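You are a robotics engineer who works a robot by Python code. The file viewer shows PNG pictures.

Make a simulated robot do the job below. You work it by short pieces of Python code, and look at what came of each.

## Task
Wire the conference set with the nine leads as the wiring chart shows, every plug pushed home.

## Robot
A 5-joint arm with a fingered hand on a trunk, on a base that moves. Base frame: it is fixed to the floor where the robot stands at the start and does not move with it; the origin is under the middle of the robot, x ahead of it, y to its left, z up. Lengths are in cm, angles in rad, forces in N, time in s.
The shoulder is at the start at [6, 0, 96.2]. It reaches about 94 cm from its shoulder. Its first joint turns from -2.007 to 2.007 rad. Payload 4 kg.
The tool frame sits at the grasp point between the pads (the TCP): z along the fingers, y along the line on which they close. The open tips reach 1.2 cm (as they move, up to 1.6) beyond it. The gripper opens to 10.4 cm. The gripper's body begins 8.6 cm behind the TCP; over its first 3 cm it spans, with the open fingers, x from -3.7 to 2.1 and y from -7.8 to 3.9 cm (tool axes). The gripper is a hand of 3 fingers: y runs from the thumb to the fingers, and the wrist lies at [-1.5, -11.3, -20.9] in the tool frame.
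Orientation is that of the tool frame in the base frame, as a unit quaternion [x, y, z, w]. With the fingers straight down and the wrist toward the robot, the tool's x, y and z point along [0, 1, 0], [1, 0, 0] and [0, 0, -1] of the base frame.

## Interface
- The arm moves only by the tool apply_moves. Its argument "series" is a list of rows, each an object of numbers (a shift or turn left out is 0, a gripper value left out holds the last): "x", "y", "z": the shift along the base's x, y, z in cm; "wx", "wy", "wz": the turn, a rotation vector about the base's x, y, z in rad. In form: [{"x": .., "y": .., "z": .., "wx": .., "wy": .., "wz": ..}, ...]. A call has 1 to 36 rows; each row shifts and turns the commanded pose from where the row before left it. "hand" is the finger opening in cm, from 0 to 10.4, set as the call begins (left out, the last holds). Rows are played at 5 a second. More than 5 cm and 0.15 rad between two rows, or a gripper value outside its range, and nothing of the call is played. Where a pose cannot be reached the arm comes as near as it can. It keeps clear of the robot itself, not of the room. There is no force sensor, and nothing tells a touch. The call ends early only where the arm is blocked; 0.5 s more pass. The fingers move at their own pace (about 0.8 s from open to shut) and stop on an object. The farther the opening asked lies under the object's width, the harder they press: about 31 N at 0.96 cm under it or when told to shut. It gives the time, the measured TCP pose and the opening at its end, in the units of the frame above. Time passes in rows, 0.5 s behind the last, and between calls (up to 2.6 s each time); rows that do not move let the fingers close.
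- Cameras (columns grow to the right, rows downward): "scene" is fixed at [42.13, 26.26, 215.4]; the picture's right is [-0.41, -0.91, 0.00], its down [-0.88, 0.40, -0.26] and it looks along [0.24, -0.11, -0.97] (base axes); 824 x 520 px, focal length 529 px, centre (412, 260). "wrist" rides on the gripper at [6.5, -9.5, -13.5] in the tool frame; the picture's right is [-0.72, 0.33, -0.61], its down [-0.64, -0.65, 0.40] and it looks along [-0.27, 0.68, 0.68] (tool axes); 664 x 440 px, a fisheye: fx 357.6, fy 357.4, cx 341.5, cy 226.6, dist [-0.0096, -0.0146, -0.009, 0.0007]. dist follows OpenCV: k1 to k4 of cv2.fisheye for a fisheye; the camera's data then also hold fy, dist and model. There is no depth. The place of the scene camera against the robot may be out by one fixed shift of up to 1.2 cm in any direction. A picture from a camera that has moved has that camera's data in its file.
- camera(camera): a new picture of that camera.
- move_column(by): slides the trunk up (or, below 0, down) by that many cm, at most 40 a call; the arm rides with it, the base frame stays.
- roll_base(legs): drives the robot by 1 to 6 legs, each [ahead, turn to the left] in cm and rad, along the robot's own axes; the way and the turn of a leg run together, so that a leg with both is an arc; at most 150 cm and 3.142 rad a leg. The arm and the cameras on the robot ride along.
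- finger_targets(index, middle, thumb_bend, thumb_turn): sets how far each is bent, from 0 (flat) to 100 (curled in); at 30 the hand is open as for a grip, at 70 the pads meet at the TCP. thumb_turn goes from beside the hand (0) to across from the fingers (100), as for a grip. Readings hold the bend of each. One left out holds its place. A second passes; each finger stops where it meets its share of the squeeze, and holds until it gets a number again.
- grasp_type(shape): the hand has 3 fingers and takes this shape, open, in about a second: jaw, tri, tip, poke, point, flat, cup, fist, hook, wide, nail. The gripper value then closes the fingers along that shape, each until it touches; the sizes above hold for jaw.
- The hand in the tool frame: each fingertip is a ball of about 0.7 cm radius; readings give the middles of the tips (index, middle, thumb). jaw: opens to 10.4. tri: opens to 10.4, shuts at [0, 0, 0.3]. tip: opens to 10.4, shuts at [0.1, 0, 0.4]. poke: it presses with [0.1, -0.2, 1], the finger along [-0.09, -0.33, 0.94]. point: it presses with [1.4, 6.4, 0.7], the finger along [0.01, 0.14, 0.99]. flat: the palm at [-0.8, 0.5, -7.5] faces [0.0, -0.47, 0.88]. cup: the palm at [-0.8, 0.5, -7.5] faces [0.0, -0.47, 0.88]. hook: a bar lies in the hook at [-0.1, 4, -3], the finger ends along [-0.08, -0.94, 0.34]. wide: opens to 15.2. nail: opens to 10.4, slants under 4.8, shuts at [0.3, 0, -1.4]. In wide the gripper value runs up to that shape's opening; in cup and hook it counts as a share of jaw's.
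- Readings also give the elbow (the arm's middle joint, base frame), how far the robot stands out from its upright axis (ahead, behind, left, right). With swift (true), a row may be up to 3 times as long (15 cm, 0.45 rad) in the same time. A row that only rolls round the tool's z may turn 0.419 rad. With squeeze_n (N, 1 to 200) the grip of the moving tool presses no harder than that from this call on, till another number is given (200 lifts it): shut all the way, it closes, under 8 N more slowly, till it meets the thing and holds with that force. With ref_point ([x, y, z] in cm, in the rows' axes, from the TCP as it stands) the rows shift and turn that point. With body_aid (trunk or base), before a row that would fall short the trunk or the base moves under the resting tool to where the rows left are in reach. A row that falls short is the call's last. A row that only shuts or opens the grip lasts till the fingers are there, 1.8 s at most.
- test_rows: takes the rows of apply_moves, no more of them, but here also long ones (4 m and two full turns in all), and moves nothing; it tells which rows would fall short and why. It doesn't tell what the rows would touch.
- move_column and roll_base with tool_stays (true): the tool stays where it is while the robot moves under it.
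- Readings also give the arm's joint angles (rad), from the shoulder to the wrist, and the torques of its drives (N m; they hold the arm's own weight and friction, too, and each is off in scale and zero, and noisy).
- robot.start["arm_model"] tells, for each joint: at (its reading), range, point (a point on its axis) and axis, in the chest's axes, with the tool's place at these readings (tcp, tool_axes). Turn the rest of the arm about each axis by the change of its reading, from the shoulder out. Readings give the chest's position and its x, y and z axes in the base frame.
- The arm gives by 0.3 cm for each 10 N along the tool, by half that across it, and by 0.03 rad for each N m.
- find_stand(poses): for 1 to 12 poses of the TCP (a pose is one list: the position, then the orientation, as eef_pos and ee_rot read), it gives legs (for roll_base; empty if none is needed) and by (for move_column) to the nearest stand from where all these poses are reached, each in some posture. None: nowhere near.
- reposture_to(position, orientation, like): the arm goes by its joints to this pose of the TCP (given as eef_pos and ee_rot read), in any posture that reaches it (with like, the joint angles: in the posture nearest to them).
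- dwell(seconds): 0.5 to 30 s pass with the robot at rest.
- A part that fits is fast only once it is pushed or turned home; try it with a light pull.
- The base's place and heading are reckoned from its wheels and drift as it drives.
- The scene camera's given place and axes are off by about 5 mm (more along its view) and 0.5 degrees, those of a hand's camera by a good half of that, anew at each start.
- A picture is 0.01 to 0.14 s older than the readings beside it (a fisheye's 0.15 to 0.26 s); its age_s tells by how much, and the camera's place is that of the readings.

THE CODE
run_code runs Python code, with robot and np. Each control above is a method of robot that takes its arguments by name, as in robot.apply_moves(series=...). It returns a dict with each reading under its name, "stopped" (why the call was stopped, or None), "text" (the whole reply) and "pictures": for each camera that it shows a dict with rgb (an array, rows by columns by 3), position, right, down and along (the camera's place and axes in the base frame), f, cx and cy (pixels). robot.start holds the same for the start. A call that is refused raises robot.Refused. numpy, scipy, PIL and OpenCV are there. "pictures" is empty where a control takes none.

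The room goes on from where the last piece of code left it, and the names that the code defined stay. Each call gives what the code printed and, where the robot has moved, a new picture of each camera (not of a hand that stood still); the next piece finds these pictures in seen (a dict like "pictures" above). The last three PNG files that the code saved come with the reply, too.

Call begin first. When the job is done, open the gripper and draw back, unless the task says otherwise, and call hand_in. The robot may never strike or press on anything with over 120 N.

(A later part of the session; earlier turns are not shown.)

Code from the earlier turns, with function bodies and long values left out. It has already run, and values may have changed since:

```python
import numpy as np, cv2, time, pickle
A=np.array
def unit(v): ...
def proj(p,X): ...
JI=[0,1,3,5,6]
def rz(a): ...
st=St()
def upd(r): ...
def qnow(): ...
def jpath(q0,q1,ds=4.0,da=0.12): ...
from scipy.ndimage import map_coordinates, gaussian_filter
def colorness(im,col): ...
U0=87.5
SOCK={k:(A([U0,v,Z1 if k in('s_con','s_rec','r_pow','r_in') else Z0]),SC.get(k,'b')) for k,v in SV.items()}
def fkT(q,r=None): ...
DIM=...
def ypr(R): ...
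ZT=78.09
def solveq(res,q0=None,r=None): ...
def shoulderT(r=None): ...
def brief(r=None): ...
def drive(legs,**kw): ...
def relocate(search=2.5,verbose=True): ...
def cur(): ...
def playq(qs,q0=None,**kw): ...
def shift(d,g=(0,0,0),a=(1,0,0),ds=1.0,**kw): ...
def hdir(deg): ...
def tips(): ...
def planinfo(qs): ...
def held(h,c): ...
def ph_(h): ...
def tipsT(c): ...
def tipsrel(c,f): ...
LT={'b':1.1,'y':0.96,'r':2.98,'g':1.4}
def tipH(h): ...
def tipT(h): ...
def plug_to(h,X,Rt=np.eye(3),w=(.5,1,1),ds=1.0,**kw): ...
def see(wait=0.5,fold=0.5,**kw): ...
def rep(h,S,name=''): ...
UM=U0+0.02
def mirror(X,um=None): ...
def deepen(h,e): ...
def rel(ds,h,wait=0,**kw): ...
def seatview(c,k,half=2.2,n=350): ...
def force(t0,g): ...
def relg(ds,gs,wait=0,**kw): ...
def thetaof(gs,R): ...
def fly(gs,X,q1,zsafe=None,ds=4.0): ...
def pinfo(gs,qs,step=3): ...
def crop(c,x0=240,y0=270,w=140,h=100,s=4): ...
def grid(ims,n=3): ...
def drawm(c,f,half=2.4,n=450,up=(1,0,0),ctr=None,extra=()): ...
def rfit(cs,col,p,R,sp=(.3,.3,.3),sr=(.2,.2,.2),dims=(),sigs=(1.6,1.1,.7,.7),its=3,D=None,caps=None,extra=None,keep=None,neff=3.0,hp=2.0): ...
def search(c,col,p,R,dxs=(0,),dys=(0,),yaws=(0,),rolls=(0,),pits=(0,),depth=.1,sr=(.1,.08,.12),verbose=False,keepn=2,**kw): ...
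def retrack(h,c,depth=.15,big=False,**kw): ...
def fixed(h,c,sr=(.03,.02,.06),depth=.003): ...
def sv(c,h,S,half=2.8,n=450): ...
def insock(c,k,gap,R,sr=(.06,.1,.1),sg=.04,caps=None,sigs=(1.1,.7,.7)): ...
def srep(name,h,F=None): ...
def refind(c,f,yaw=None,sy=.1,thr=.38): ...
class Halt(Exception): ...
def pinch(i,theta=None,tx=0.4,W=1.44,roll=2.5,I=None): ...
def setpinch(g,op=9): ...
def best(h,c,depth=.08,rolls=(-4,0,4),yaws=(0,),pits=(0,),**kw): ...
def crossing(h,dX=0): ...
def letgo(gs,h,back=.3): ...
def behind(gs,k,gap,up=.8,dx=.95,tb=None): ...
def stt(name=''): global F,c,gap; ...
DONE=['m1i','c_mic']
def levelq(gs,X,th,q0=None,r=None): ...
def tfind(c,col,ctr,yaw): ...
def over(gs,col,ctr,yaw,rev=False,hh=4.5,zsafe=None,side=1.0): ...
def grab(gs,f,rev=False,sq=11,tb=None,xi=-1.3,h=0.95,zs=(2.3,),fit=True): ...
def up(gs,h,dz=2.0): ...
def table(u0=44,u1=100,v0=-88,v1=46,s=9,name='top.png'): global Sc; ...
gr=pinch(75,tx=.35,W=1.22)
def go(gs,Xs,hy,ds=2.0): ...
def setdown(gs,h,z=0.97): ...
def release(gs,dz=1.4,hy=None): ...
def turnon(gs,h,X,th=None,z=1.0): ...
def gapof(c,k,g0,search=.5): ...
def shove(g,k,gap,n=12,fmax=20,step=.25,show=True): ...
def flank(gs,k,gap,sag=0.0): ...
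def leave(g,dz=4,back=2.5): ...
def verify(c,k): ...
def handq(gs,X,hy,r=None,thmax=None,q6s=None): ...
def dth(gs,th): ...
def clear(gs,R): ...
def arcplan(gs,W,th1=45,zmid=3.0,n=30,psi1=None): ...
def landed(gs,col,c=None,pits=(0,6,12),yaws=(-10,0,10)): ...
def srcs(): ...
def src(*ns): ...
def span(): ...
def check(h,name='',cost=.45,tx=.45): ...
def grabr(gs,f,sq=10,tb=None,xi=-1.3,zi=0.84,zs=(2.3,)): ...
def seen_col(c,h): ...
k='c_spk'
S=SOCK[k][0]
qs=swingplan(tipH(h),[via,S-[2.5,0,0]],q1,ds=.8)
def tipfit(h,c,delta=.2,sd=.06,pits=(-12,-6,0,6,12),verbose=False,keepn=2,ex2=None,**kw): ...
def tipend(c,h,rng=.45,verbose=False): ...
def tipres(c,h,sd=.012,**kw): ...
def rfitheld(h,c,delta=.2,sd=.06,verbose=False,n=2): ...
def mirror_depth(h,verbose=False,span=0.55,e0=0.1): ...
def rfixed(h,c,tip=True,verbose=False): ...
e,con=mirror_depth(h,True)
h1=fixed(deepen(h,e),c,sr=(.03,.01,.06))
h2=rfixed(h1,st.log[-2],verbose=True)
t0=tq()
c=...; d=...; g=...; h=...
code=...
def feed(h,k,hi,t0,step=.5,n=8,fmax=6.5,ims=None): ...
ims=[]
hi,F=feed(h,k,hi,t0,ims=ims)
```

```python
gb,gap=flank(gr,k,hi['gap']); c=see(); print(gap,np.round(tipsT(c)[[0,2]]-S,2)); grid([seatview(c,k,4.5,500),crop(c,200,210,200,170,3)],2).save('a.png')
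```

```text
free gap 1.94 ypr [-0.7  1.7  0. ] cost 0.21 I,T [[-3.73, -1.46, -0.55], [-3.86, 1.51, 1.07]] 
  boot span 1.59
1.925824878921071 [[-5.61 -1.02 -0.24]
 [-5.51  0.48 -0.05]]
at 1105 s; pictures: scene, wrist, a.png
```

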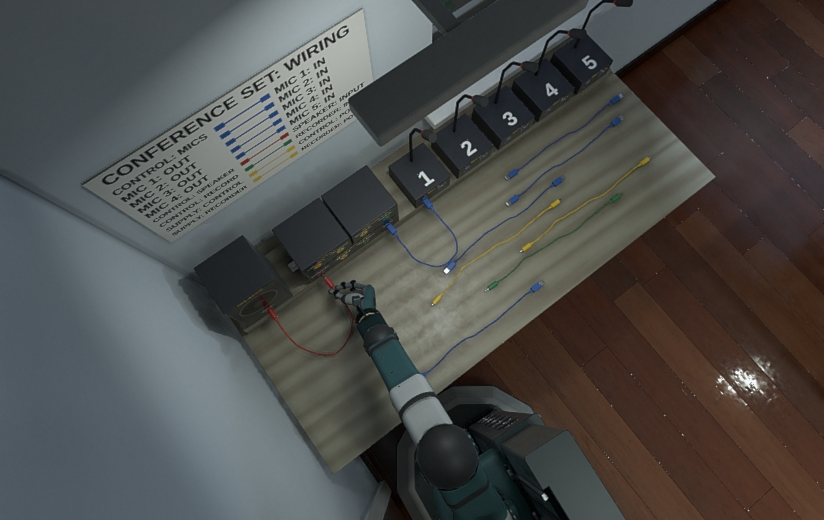

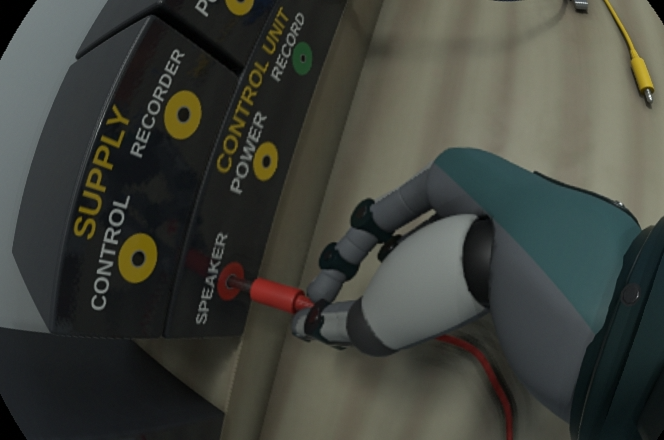

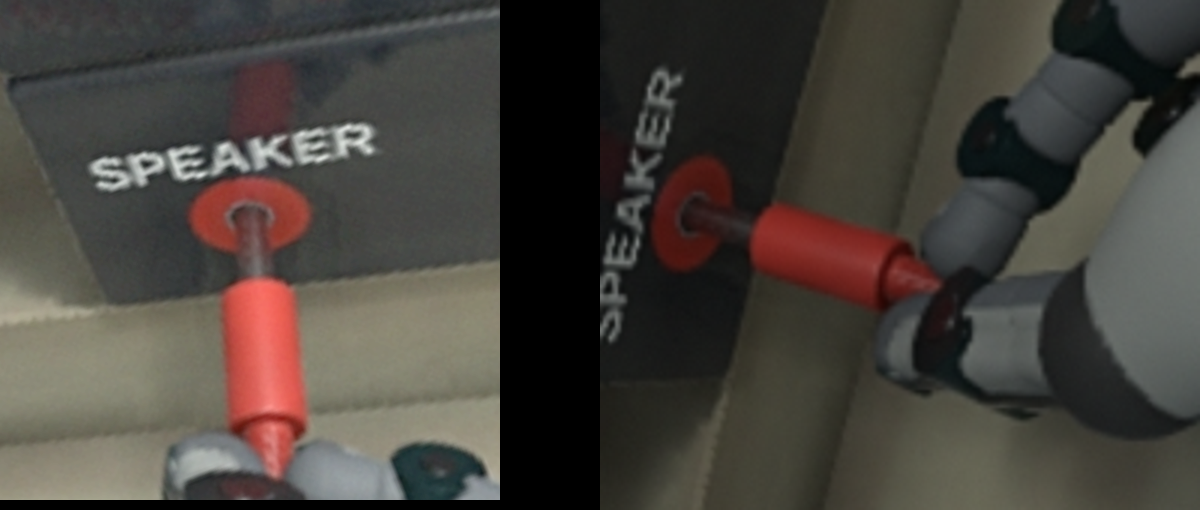

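```python
relg([[0,.17,.08]],gb); gap,F=shove(gb,k,gap,n=18,step=.3)
```

```text
push gap 1.91 F [2.8 0.8 0. ] mid [-5.34 -0.04  0.01] span 1.60
  push gap 1.65 F [ 1.8  0.5 -1.4] mid [-5.07 -0.04  0.05] span 1.64
  push gap 1.51 F [ 2.6  0.3 -0.8] mid [-4.88 -0.06  0.15] span 1.65
  push gap 1.27 F [ 3.4  1.1 -1.2] mid [-4.63 -0.02  0.22] span 1.65
  push gap 1.07 F [ 5.1  0.9 -0.7] mid [-4.52  0.06  0.17] span 1.71
  push gap 0.99 F [ 7.8  2.4 -0.8] mid [-4.36  0.06  0.14] span 1.71
  push gap 0.40 F [ 3.   0.2 -1.1] mid [-3.78  0.04  0.22] span 1.71
  push gap 0.13 F [3.1 0.3 0.1] mid [-3.52 -0.    0.21] span 1.71
  push gap 0.01 F [5.9 1.4 0.4] mid [-3.37  0.    0.21] span 1.71
  push gap -0.29 F [10.6  3.7  0.3] mid [-3.23  0.04  0.34] span 1.70
  push gap -0.29 F [12.2  6.5  0.6] mid [-3.18 -0.01  0.32] span 1.84
  push gap -0.02 F [14.5  7.5  1.1] mid [-3.14 -0.01  0.33] span 1.84
  push gap -0.28 F [16.9 10.   0.8] mid [-3.16  0.15  0.29] span 1.82
at 1120 s; pictures: scene, wrist, push.png
```

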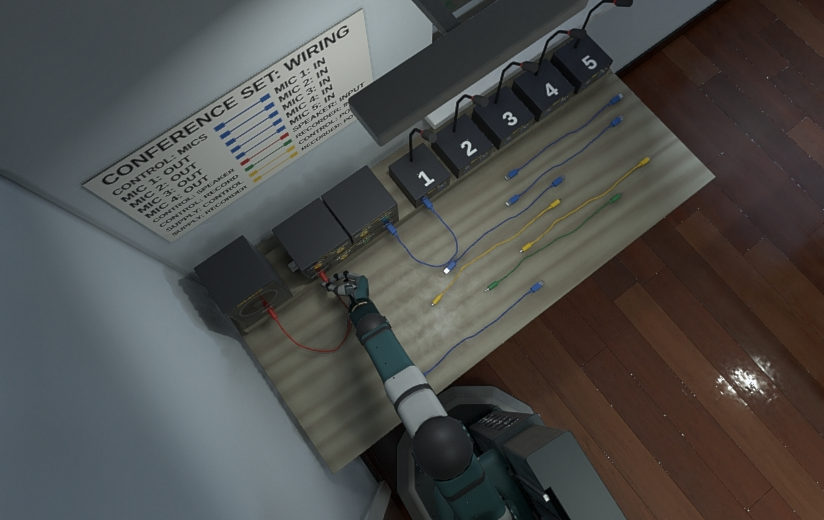

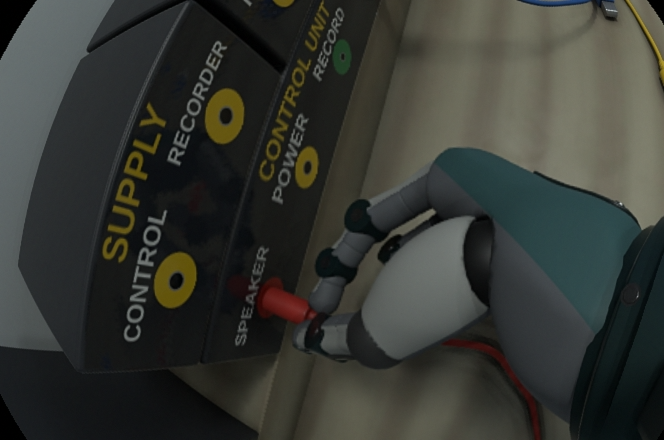

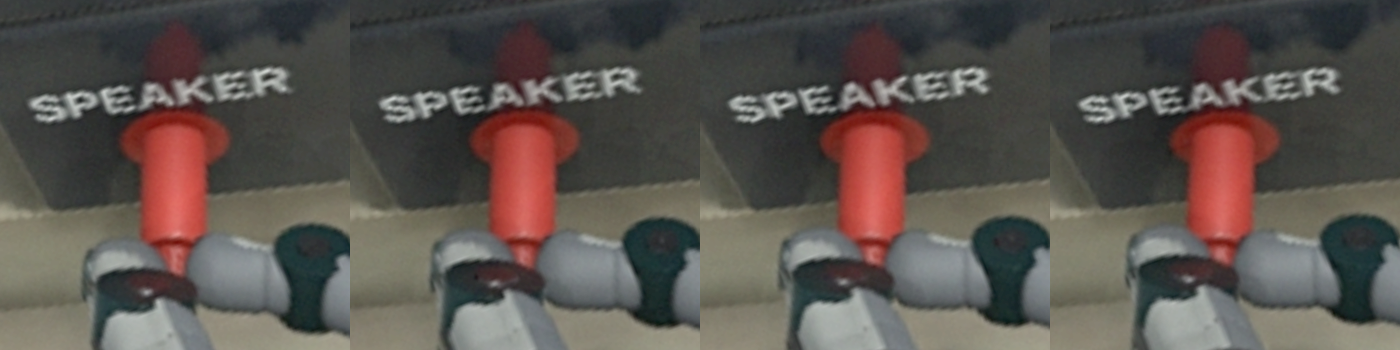

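```python
c=leave(gb); hi=verify(c,k)
if abs(hi['gap'])<.1: DONE.append(k)
shift([-4,0,6],g=gb['g'],a=gb['d'],ds=2); c=see(); print(DONE); table(44,95,-88,45,10)
```

```text
home? c_spk gap -0.00 ypr [-0.8  1.5  0. ] cost 0.17 I,T [[-5.51, -2.9, 4.85], [-5.47, 0.18, 6.17]] 
['m1i', 'c_mic', 'spk', 'c_spk']
at 1126 s; pictures: scene, wrist, home.png, top.png
```

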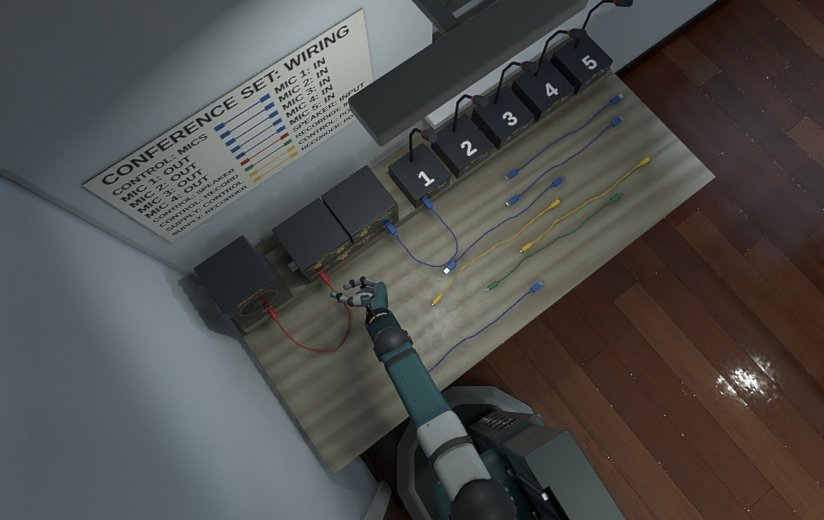

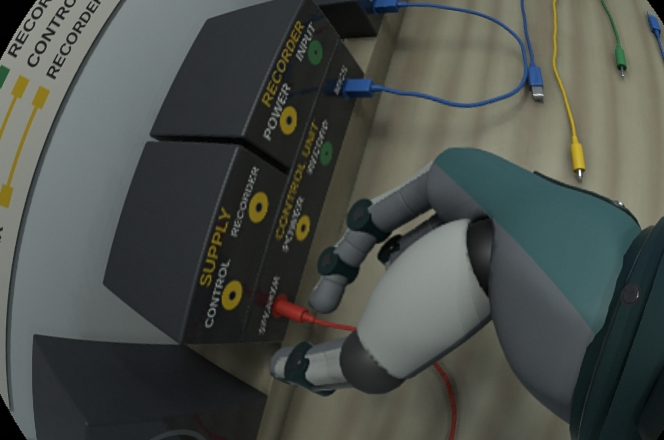

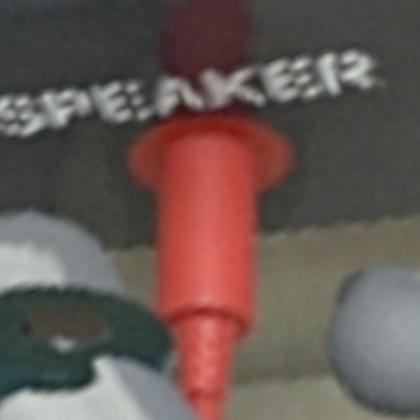

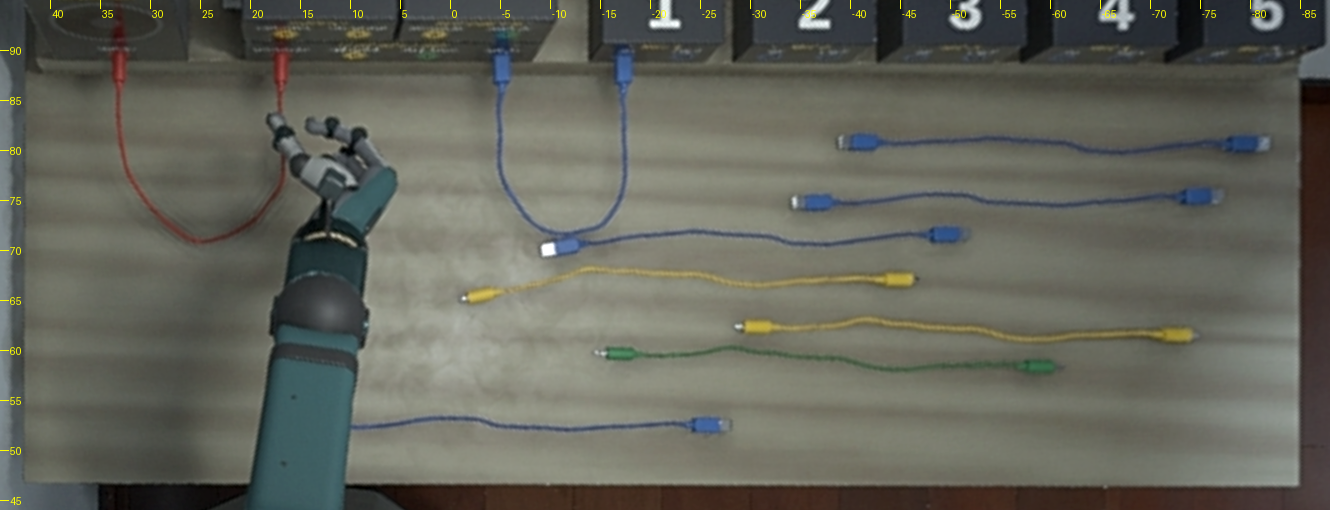

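```python
print({k_:v for k_,v in st.r.items() if k_ not in ('pictures','text')})
# views of the loose yellow and green plugs
def views(X,maxd=24,lo=-60):
    out=[]
    for j in range(lo,0):
        cc=st.log[j]; d=X-cc['position']; uv=proj(cc,X)
        if np.linalg.norm(d)<maxd and 25<uv[0]<430 and 22<uv[1]<400: out.append((j,round(np.linalg.norm(d),1),np.round(uv).astype(int).tolist(),np.round(unit(d),2).tolist()))
    return out
for v in views(A([65.5,-3.1,ZT+.6])): print(v)
print('green'); 
for v in views(A([59.7,-17,ZT+.6]),34,-len(st.log)): print(v)
```

```text
{'stopped': None, 'time_s': 1125.8, 'eef_pos': [74.13, 29.65, 95.1], 'ee_rot': [0.844, 0.021, 0.401, -0.355], 'grip_width': 1.94, 'shape': 'fingers', 'bend': [77.0, 100.0, 55.0, 98.0], 'fingertips': [[0.47, -0.73, -0.67], [-0.94, -0.71, -5.67], [0.23, -3.93, 0.29]], 'joint angles': [1.604, 0.202, 0.0, 2.04, 0.0, 0.089, 1.862], 'joint torques': [0.82, -7.94, 0.23, -5.35, 0.06, -1.15, 0.11], 'elbow': [25.65, 24.34, 128.73], 'trunk travel left (down, up)': [-47.5, 51.5], 'robot x, y, heading': [15.72, 17.55, 1.662], 'stands out': [28.6, 28.6, 32.6, 60.4], 'chest position': [15.73, 17.31, 96.21], 'chest axes': [[-0.0896, 0.996, 0.0], [-0.996, -0.0896, 0.0], [0.0, 0.0, 1.0]]}
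(-47, np.float64(17.7), [137, 295], [-0.03, 0.11, -0.99])
(-46, np.float64(15.6), [151, 296], [-0.06, 0.13, -0.99])
(-45, np.float64(14.3), [154, 298], [-0.05, 0.14, -0.99])
(-44, np.float64(14.5), [159, 289], [-0.08, 0.14, -0.99])
(-43, np.float64(14.5), [159, 289], [-0.08, 0.14, -0.99])
(-42, np.float64(18.7), [339, 131], [-0.31, -0.15, -0.94])
(-39, np.float64(17.1), [154, 258], [-0.18, 0.16, -0.97])
(-38, np.float64(15.1), [175, 247], [-0.24, 0.18, -0.95])
(-37, np.float64(14.0), [187, 246], [-0.27, 0.19, -0.94])
(-36, np.float64(13.7), [188, 241], [-0.28, 0.18, -0.94])
(-35, np.float64(13.9), [188, 245], [-0.27, 0.19, -0.94])
(-34, np.float64(15.7), [172, 245], [-0.24, 0.17, -0.96])
(-33, np.float64(19.3), [361, 130], [-0.35, -0.17, -0.92])
green
(-426, np.float64(21.8), [79, 154], [0.04, -0.38, -0.92])
(-425, np.float64(18.6), [45, 161], [0.09, -0.45, -0.89])
(-424, np.float64(17.7), [37, 163], [0.1, -0.46, -0.88])
(-423, np.float64(17.6), [38, 160], [0.1, -0.47, -0.88])
(-422, np.float64(17.5), [33, 161], [0.11, -0.47, -0.87])
(-421, np.float64(18.9), [45, 164], [0.1, -0.45, -0.89])
(-420, np.float64(17.8), [41, 152], [-0.07, -0.43, -0.9])
(-419, np.float64(17.0), [36, 147], [-0.07, -0.45, -0.89])
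(-418, np.float64(16.7), [31, 143], [-0.07, -0.46, -0.89])
(-417, np.float64(16.5), [36, 139], [-0.09, -0.45, -0.89])
(-416, np.float64(16.5), [36, 140], [-0.09, -0.45, -0.89])
(-415, np.float64(17.4), [42, 146], [-0.09, -0.43, -0.9])
(-414, np.float64(17.4), [42, 146], [-0.09, -0.43, -0.9])
(-413, np.float64(17.4), [42, 146], [-0.09, -0.43, -0.9])
(-412, np.float64(17.4), [42, 146], [-0.09, -0.43, -0.9])
(-411, np.float64(17.4), [42, 146], [-0.09, -0.43, -0.9])
(-47, np.float64(22.2), [51, 36], [-0.29, -0.54, -0.79])
at 1126 s; pictures: none, as the robot has not moved
```

```python
ims=[]
def tune(col,js,ctr,yaw,D0):
    Ds=[]
    for j in js:
        cc=st.log[j]; f=tfind(cc,col,ctr,yaw)
        g=rfit([cc],col,f['p'],f['R'],sp=(.3,.3,.0005),sr=(.0005,.0005,.1),dims=('Lb','rb','Lt','rp'),D=D0,sigs=(1.1,.7,.7)); held(g,cc)
        _,_,e,con=tipend(cc,g)
        print(j,g['p'],np.round(ypr(g['R'])[0],1),{k_:round(float(v),3) for k_,v in g['D'].items()},'cost %.2f'%g['med'],'tip end %.2f con %.0f'%(e,con)); ims.append(drawm(cc,g,half=2.4,n=400))
tune('y',(-47,-45,-42,-39,-33,-34),(65.5,-3.1),101,dict(DIM['y'],rt=.15,rr=.06))
tune('g',(-426,-421,-47),(59.7,-17),90,dict(DIM['g'],rt=.15,rr=.06))
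grid(ims,3).save('a.png')
```

```text
-47 [65.135 -1.854 78.695] 101.3 {'Lb': 2.584, 'rb': 0.657, 'Lt': 0.892, 'rp': 0.287, 'rt': 0.15, 'rr': 0.06} cost 0.13 tip end -0.02 con 29
-45 [65.062 -1.758 78.695] 101.6 {'Lb': 2.587, 'rb': 0.632, 'Lt': 0.886, 'rp': 0.246, 'rt': 0.15, 'rr': 0.06} cost 0.11 tip end -0.03 con 8
-42 [65.169 -1.811 78.695] 100.9 {'Lb': 2.567, 'rb': 0.661, 'Lt': 0.897, 'rp': 0.34, 'rt': 0.15, 'rr': 0.06} cost 0.30 tip end -0.01 con 31
-39 [65.056 -1.758 78.695] 101.7 {'Lb': 2.594, 'rb': 0.627, 'Lt': 0.949, 'rp': 0.263, 'rt': 0.15, 'rr': 0.06} cost 0.13 tip end -0.07 con 20
-33 [65.379 -1.734 78.695] 104.2 {'Lb': 2.546, 'rb': 0.725, 'Lt': 0.917, 'rp': 0.375, 'rt': 0.15, 'rr': 0.06} cost 0.42 tip end 0.00 con 59
-34 [65.02  -1.751 78.695] 102.0 {'Lb': 2.602, 'rb': 0.639, 'Lt': 0.972, 'rp': 0.26, 'rt': 0.15, 'rr': 0.06} cost 0.15 tip end -0.03 con 39
-426 [ 59.504 -15.863  78.695] 88.2 {'Lb': 2.51, 'rb': 0.687, 'Lt': 1.426, 'rp': 0.189, 'rt': 0.15, 'rr': 0.06} cost 0.29 tip end 0.02 con 46
-421 [ 59.332 -15.72   78.695] 88.8 {'Lb': 2.458, 'rb': 0.712, 'Lt': 1.419, 'rp': 0.218, 'rt': 0.15, 'rr': 0.06} cost 0.28 tip end 0.07 con 49
-47 [ 59.615 -15.726  78.695] 88.6 {'Lb': 2.633, 'rb': 0.643, 'Lt': 1.453, 'rp': 0.172, 'rt': 0.15, 'rr': 0.06} cost 0.26 tip end -0.21 con 125
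at 1126 s; pictures: a.png
```

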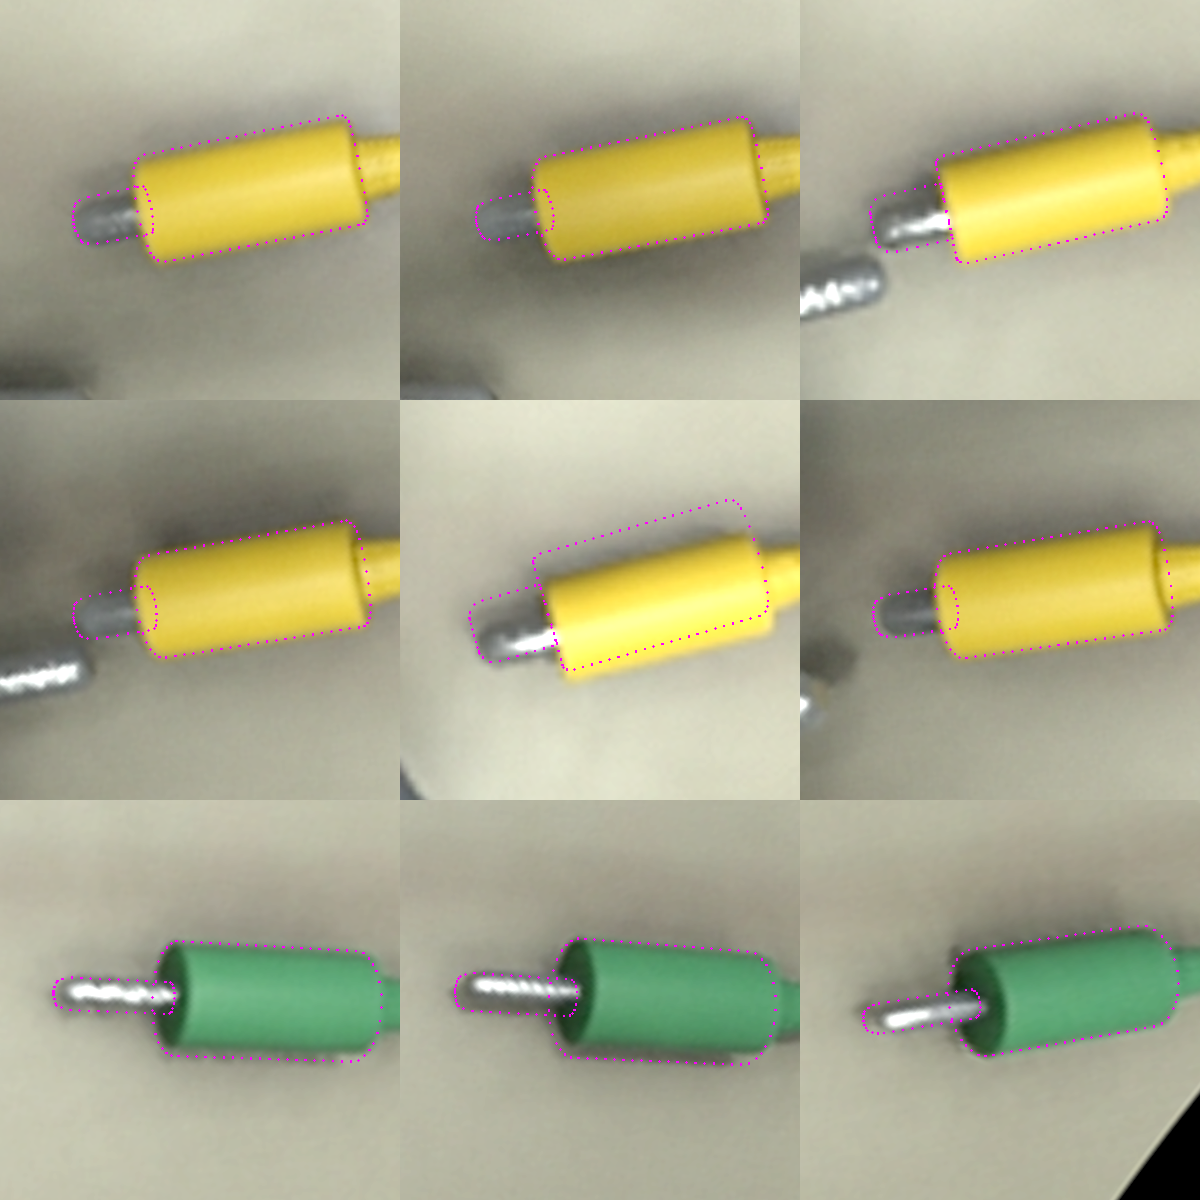

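```python
DIM['y']=dict(Lb=2.6,rb=.62,Lt=.95,rp=.275,rt=.2,rr=.06); DIM['g']=dict(Lb=2.6,rb=.62,Lt=1.41,rp=.18,rt=.13,rr=.06); LT.update(y=.95,g=1.41)
print(robot.start['stands out'])
shift([-10,0,2],g=gb['g'],a=gb['d'],ds=3); setpinch(gr,op=10)
drive([[-3.7,0],[0,np.radians(-34)]]); print(brief(),st.r['stands out'],shoulderT())
q1,e=levelq(gr,A([72,3,ZT+14]),48); print(q1[JI],e); fly(gr,A([72,3,ZT+14]),q1); c=relocate(); print(brief(),shoulderT())
```

```text
[34.1, 28.6, 32.6, 65.2]
t 1130.8 T [ 59.794 -17.25   97.146] q [ 1.635 -0.101  2.335  0.086  1.815] grip 2.15 base [18.031  9.692] 50.2 chest z 96.28 stopped None
None [28.6, 28.6, 32.6, 50.6] [21.871 14.5   96.311]
[ 1.203  0.092  2.328 -0.183  1.285] 1.4210854715202004e-14
relocate 8 rings: shift [ 0.031 -0.04 ] turn deg -0.59 dz -0.08 rms 0.06
t 1135.0 T [72.159  1.082 91.501] q [ 1.201  0.091  2.325 -0.175  1.288] grip 2.16 base [18.01   9.682] 49.7 chest z 96.28 stopped None
None [21.892 14.446 96.311]
at 1135 s; pictures: scene, wrist
```

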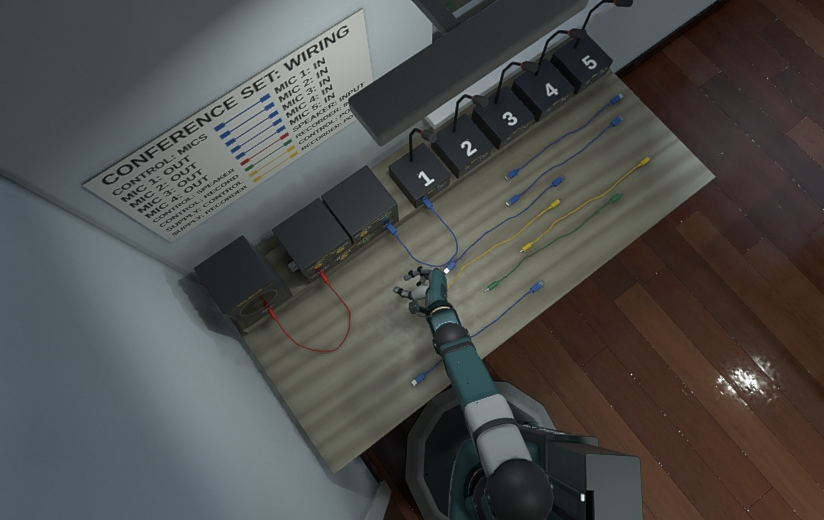

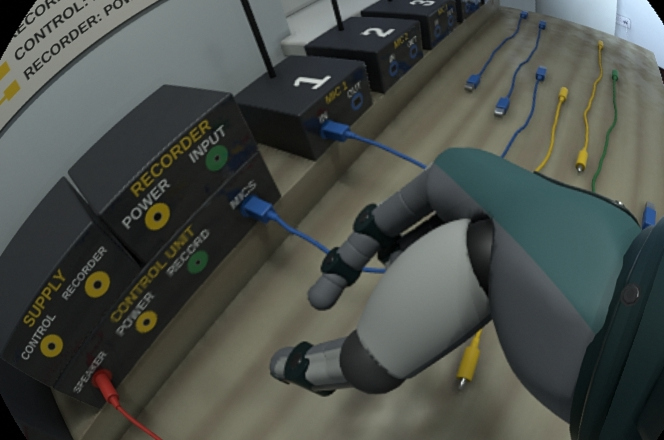

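```python
f=over(gr,'y',(65.35,-3.05),101.5); ims=[drawm(f['c'],f)]
if f['med']>.45: raise Halt('fit')
h=grabr(gr,f); ims.append(drawm(h['c'],h)); check(h,'grab',cost=.55)
h=up(gr,h,1.2); ims.append(drawm(h['c'],h)); grid(ims,3).save('a.png'); check(h,'up',cost=.55)
```

```text
over: q [ 1.222  0.318  2.035  0.318 -0.559] lean -15.0 mismatch 0.0
 front [65.227 -1.737 78.695] ypr [101.7  -0.2   0. ] n 1521 cost 0.25 sd [0.005 0.006 0.002] [0.  0.2 0.3]
down: yaw 100.7 mismatch 0.0 lean -15.1 I,T [[-1.34, -1.49, 0.42], [-1.17, 2.12, 0.71]] cost 0.30
  index height 0.88 F [-0.9  0.4  1. ] [ 0.5  -0.39 -0.29]
  closed: heights [0.94 0.72] span 2.12 F [ 0.2  0.1 -2.2]
  held: tip [ 2.648 -1.516 -0.268] axis [ 0.967 -0.174 -0.187] theta -15.8 side 21.4 ypr [106.1  -1.1   0. ] cost 0.33 I,M,T [[-1.5, -1.0, 0.17], [-1.65, -1.77, 5.73], [-1.47, 1.1, -0.06]]
  held: tip [ 2.765 -1.133 -0.442] axis [ 0.965 -0.046 -0.257] theta -14.7 side 23.4 ypr [97.9  0.9 -0.2] cost 0.37 I,M,T [[-1.44, -1.04, 0.23], [-1.3, -1.7, 5.77], [-1.61, 1.2, 0.03]]
at 1150 s; pictures: scene, wrist, a.png
```

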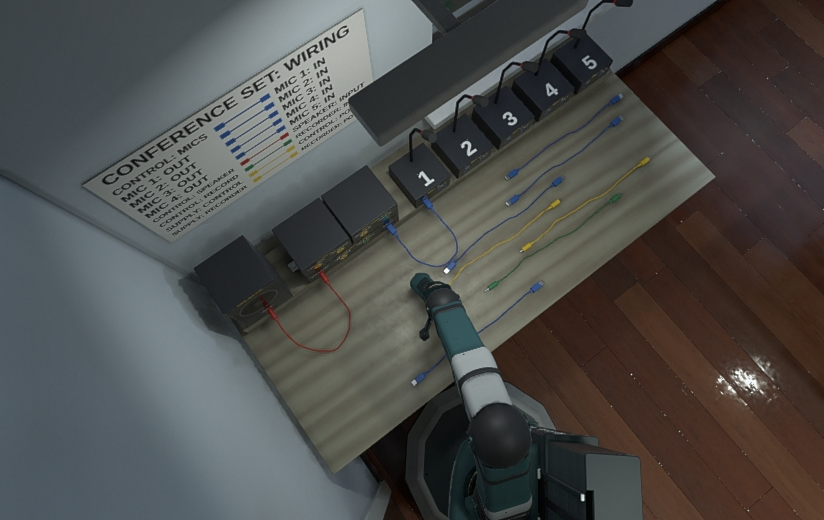

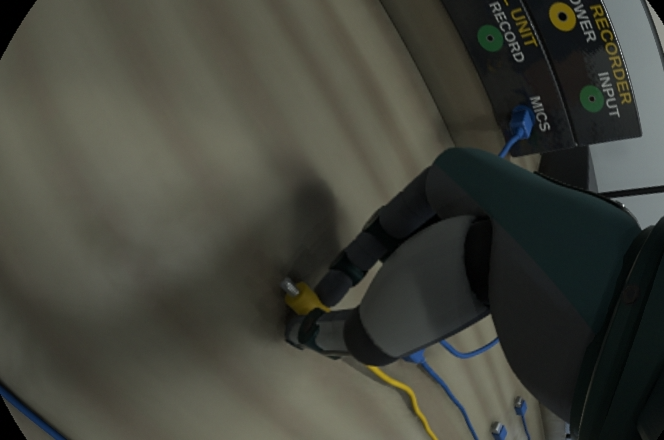

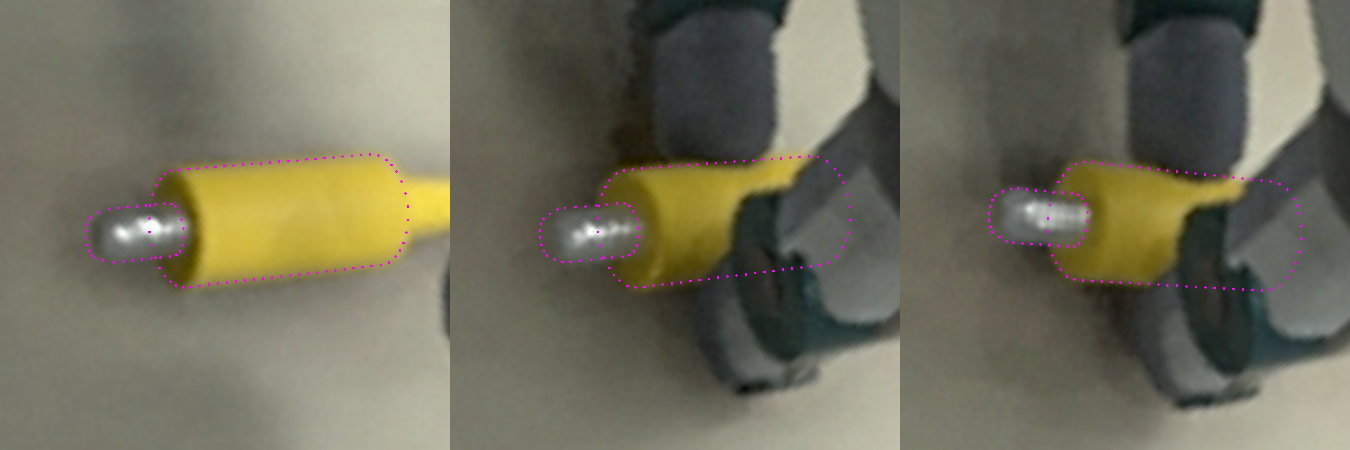

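```python
code='''
def pivot2(gs,X1,th1=54,tilt=5,dth=3.5,dz=0.0):
    """land the pinch and lean the hand to th1 about it, as low as the fingers allow"""
    q=qnow(); P,R=cur(); Pf,Rf=fkT(q); g=gs['g']; X0=P+R@g; dP=X0-(Pf+Rf@g); th0=thetaof(gs,Rf); y0=(Rf@gs['y'])[2]; X1=A(X1,float)[:2]
    n=int(max(4,np.ceil(abs(th1-th0)/dth),np.ceil(np.linalg.norm(X1-X0[:2])/1.2))); qs=[]
    for k in range(1,n+1):
        s=k/n; xy=X0[:2]+(X1-X0[:2])*s; th=th0+(th1-th0)*s; yz=y0*max(0,1-3*s)+np.sin(np.radians(tilt))*np.clip((th-(th1-12))/12,0,1); z=1.0
        for _ in range(2):
            X=np.r_[xy,ZT+z]; qn,e=solveq(lambda x,P,Q:np.r_[P+dP+Q@g-X,20*((Q@gs['y'])[2]-yz),.35*(thetaof(gs,Q)-th)],q)
            z=clear(gs,fkT(qn)[1])+dz+max(0,(X0[2]-ZT-.9)*(1-s*5))
        if e>0.05: raise Halt('pivot unreachable %d/%d %.2f %s'%(k,n,e,qn))
        qs+=jpath(q,qn,4.0,0.13); q=qn
    return qs
def landed(gs,col,c=None,pits=(0,6),yaws=(-10,0,10)):
    """fit the plug in the pinch from scratch, about level"""
    c=c or see(); y=c['R']@gs['y']; yw=np.degrees(np.arctan2(y[1],y[0]))+90; G=tipsT(c)[[0,2]].mean(0); p=G+hdir(yw)*1.45-A([0,0,.25])
    h=search(c,col,p,rz(np.radians(yw)),yaws=yaws,pits=pits,dxs=(-.15,.15),dys=(-.2,0,.2),depth=.05,keepn=3,sr=(.05,.04,.12)); h['tx']=gs['tx']; ph_(h); return h
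'''
open('lib66.py','w').write(code); exec(code)
go(gr,[(64,4,ZT+2),(62.5,27,ZT+2)],90,ds=1.6); c=see(); print(span(),tips()[[0,2]]); h=retrack(h,c,big=True); ph_(h); check(h,'drag',cost=.6)
qs=pivot2(gr,(66,26.5)); pinfo(gr,qs,4); print(planinfo(qs)); table(44,95,-60,45,12)
```

```text
2.1144029890255074 [[ 0.38 -0.07 -0.29]
 [ 0.27 -2.02  0.52]]
  held: tip [ 2.814 -1.127 -0.433] axis [ 0.976 -0.024 -0.217] theta -11.8 side 23.6 ypr [85.7 18.9  1.5] cost 0.16 I,M,T [[-1.48, -1.06, 0.15], [-1.58, -1.73, 5.68], [-1.72, 1.02, -0.14]]
Traceback (most recent call last):
  File "code204", line 21, in <module>
    qs=pivot2(gr,(66,26.5)); pinfo(gr,qs,4); print(planinfo(qs)); table(44,95,-60,45,12)
Halt: pivot unreachable 12/14 0.14 [ 0.709  0.362  0.     2.546  0.    -0.662  1.223]
at 1154 s; pictures: scene, wrist
```

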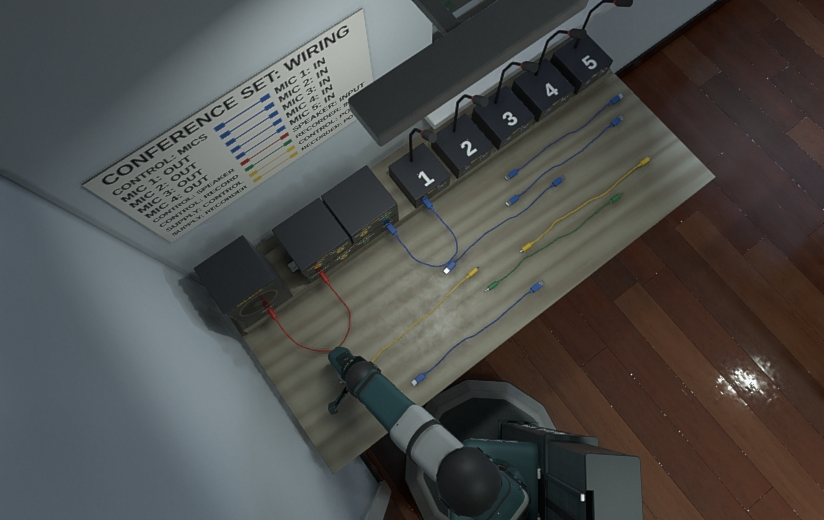

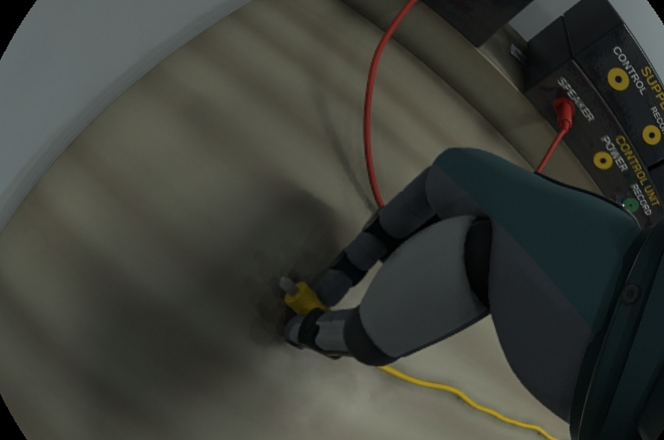

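```python
shift([0,0,1.2],g=gr['g'],a=gr['y'])
r=upd(robot.move_column(by=12,tool_stays=True)); print(r['stopped']); c=see(); print(brief(),span(),len(c['rings']),c.get('dx'))
qs=pivot2(gr,(66,26.5)); pinfo(gr,qs,4); print(planinfo(qs)); table(44,95,-60,45,12)
```

```text
None
t 1158.2 T [63.932 26.464 80.853] q [0.642 0.232 2.211 0.291 0.288] grip 0.68 base [18.052  9.528] 49.7 chest z 96.28 stopped None
None 2.1144029890255074 3 [-0.013 -0.018 -0.017 -0.     0.001 -0.001]
Traceback (most recent call last):
  File "code205", line 3, in <module>
    qs=pivot2(gr,(66,26.5)); pinfo(gr,qs,4); print(planinfo(qs)); table(44,95,-60,45,12)
Halt: pivot unreachable 12/14 0.13 [ 0.707  0.359  0.     2.546  0.    -0.66   1.223]
at 1158 s; pictures: scene, wrist
```

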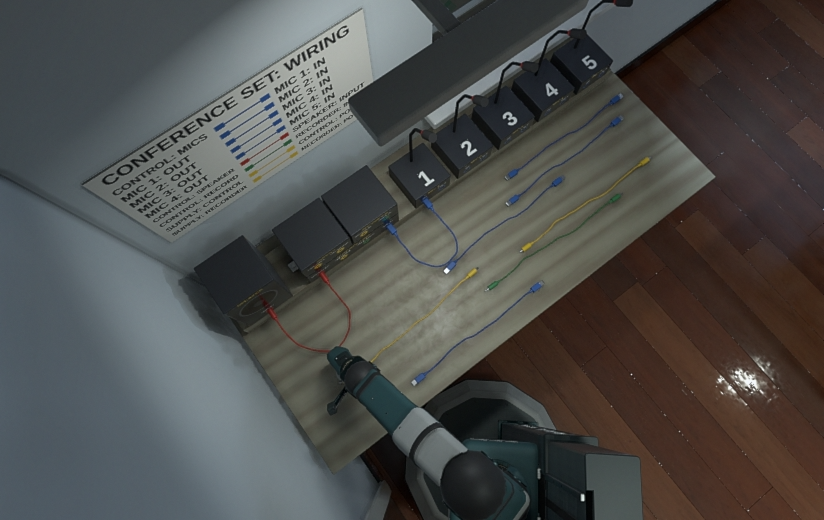

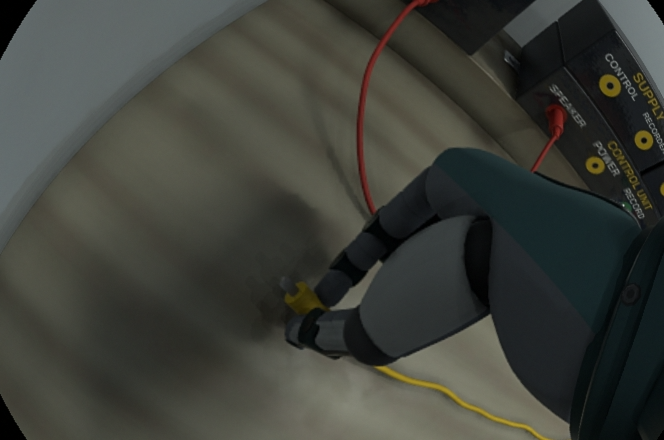

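```python
print(r['text'][:900]); print(st.r['trunk travel left (down, up)'])
def fakez(dz,r=None):
    r=dict(r or st.r); r['chest position']=A(r['chest position'])+[0,0,dz]; return r
for dz in (0,6,12,18,24):
    q,e=levelq(gr,A([66,26.5,ZT+.9]),54,r=fakez(dz)); print(dz,q[JI],round(e,3))
```

```text
time_s: 1157.7
eef_pos: [57.39, 39.51, 80.77]
ee_rot: [0.634, 0.761, -0.061, -0.125]
grip_width: 0.68
shape: fingers
bend: [74.0, 100.0, 68.0, 99.0]
fingertips: [[0.38, -0.07, -0.29], [-0.94, -0.71, -5.67], [0.27, -2.02, 0.52]]
joint angles: [0.642, 0.232, 0.0, 2.211, 0.0, 0.291, 0.288]
joint torques: [0.92, -7.55, 0.23, -4.4, 0.08, -0.83, 0.17]
elbow: [29.2, 23.61, 128.41]
out of reach, approached as far as the arm can: row 1
trunk travel left (down, up): [-47.5, 51.5]
robot x, y, heading: [16.04, 13.53, 1.076]
stands out: [47.1, 28.6, 32.6, 32.6]
chest position: [16.01, 13.72, 96.28]
chest axes: [[0.4738, 0.8806, 0.0], [-0.8806, 0.4738, 0.0], [0.0, 0.0, 1.0]]
[-47.5, 51.5]
0 [ 0.708  0.45   2.546 -0.838  1.334] 0.77
6 [ 0.71   0.687  2.515 -1.058  1.346] 0.0
12 [ 0.71   0.914  2.422 -1.191  1.346] 0.0
18 [ 0.71   1.122  2.3   -1.277  1.346] 0.0
24 [ 0.71   1.313  2.154 -1.322  1.346] 0.0
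at 1158 s; pictures: none, as the robot has not moved
```

```python
for _ in range(2):
    r=upd(robot.move_column(by=5)); shift([0,0,-5],g=gr['g'],a=gr['y'],ds=1.5)
c=see(); print(brief(),span(),len(c['rings']),c.get('dx'))
qs=pivot2(gr,(66,26.5)); pinfo(gr,qs,4); print(planinfo(qs)); table(44,95,-60,45,12)
```

```text
t 1163.8 T [63.929 26.415 80.789] q [0.644 0.487 2.232 0.016 0.288] grip 0.66 base [18.056  9.552] 49.7 chest z 106.09 stopped None
None 2.115230483895313 3 [ 0.008  0.048 -0.008 -0.     0.001  0.001]
  th 7.1 tilt 0.1 yaw 86.0 knuckle z 4.36 [ 0.651  0.496  2.242 -0.011  0.36 ]
  th 15.8 tilt 0.0 yaw 67.7 knuckle z 2.34 [ 0.68   0.548  2.298 -0.183  0.681]
  th 29.7 tilt 0.0 yaw 49.9 knuckle z 1.85 [ 0.699  0.591  2.401 -0.492  1.024]
  th 43.6 tilt 0.7 yaw 41.1 knuckle z 1.37 [ 0.707  0.705  2.458 -0.864  1.218]
  th 54.0 tilt 5.0 yaw 39.7 knuckle z 1.44 [ 0.711  0.82   2.46  -1.151  1.237]
rows 16 zmin 76.2 umax 70.3 vmax 33.8
at 1164 s; pictures: scene, wrist, top.png
```

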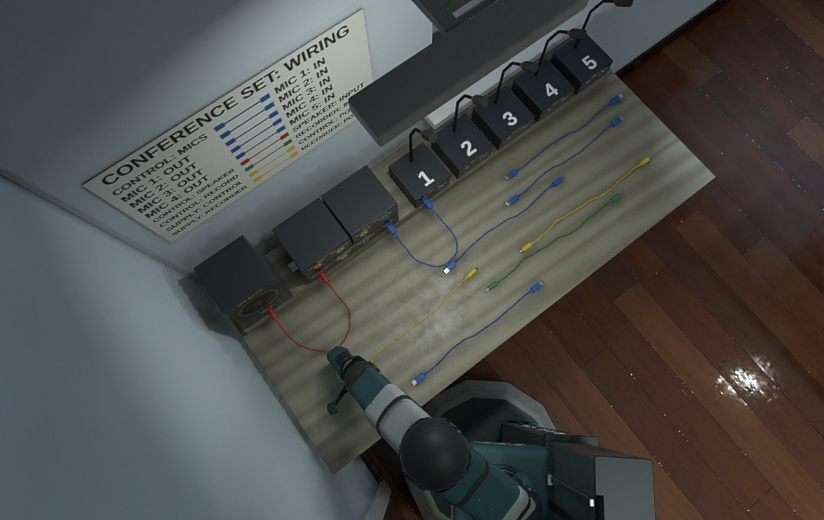

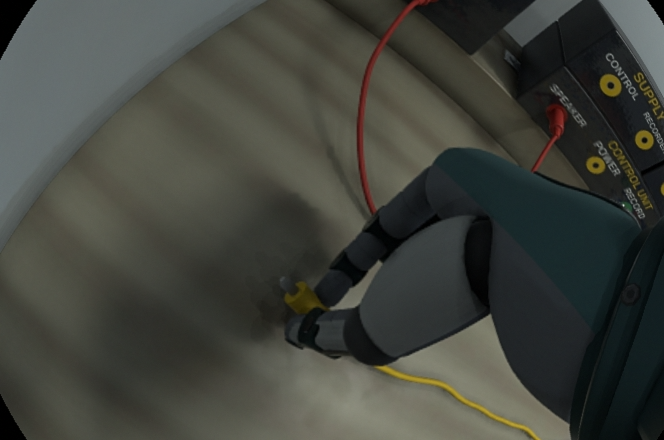

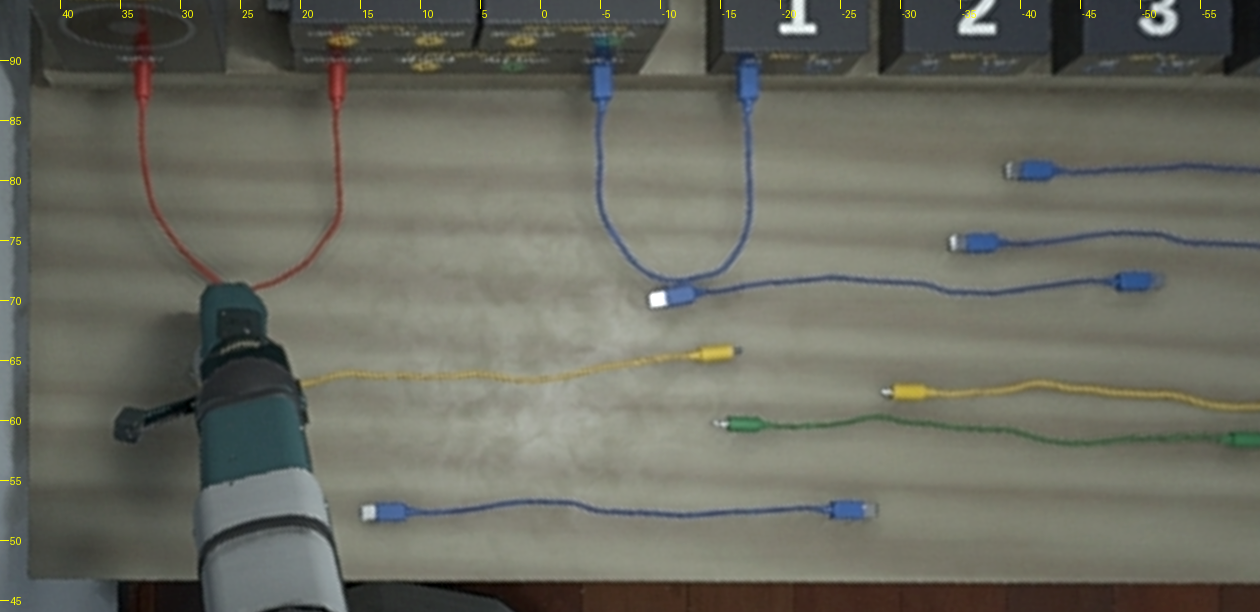

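```python
t0=tq(); playq(qs); c=see(); print(brief(),span(),tips()[[0,2]],np.round(tipsT(c)[[0,2],2]-ZT,2),np.round(force(t0,gr['g']),1))
h=landed(gr,'y',c); ims=[drawm(c,h)]; check(h,'landed',cost=.6)
shift([0,0,1.5],g=gr['g'],a=gr['y'],ds=.5); c=see(); h=rfitheld(h,c,delta=.25,verbose=True); ph_(h); ims.append(drawm(c,h)); grid(ims,2).save('a.png')
```

```text
t 1167.8 T [66.911 25.305 78.658] q [ 0.71   0.817  2.463 -1.147  1.241] grip 0.61 base [18.047  9.554] 49.7 chest z 106.09 stopped None
None 2.2450389751627924 [[ 0.38 -0.07 -0.29]
 [ 0.54 -2.18  0.46]] [1.08 0.97] [-7.3 -1.4  3.4]
  held: tip [ 1.737 -0.512  2.066] axis [0.627 0.446 0.639] theta 52.6 side 11.7 ypr [22.5  4.6  0.7] cost 0.37 I,M,T [[-1.21, -1.65, 0.45], [-5.76, -3.59, 3.03], [-1.57, 0.56, 0.35]]
   tip end -0.000 contrast 19 view angle 56
   tip end -0.000 contrast 21 view angle 56
  held: tip [ 1.762 -0.223  1.979] axis [0.648 0.337 0.683] theta 51.5 side 17.1 ypr [29.4  4.7 -0. ] cost 0.40 I,M,T [[-1.48, -1.01, 0.3], [-6.19, -2.47, 3.0], [-1.49, 0.94, 0.23]]
at 1169 s; pictures: scene, wrist, a.png
```

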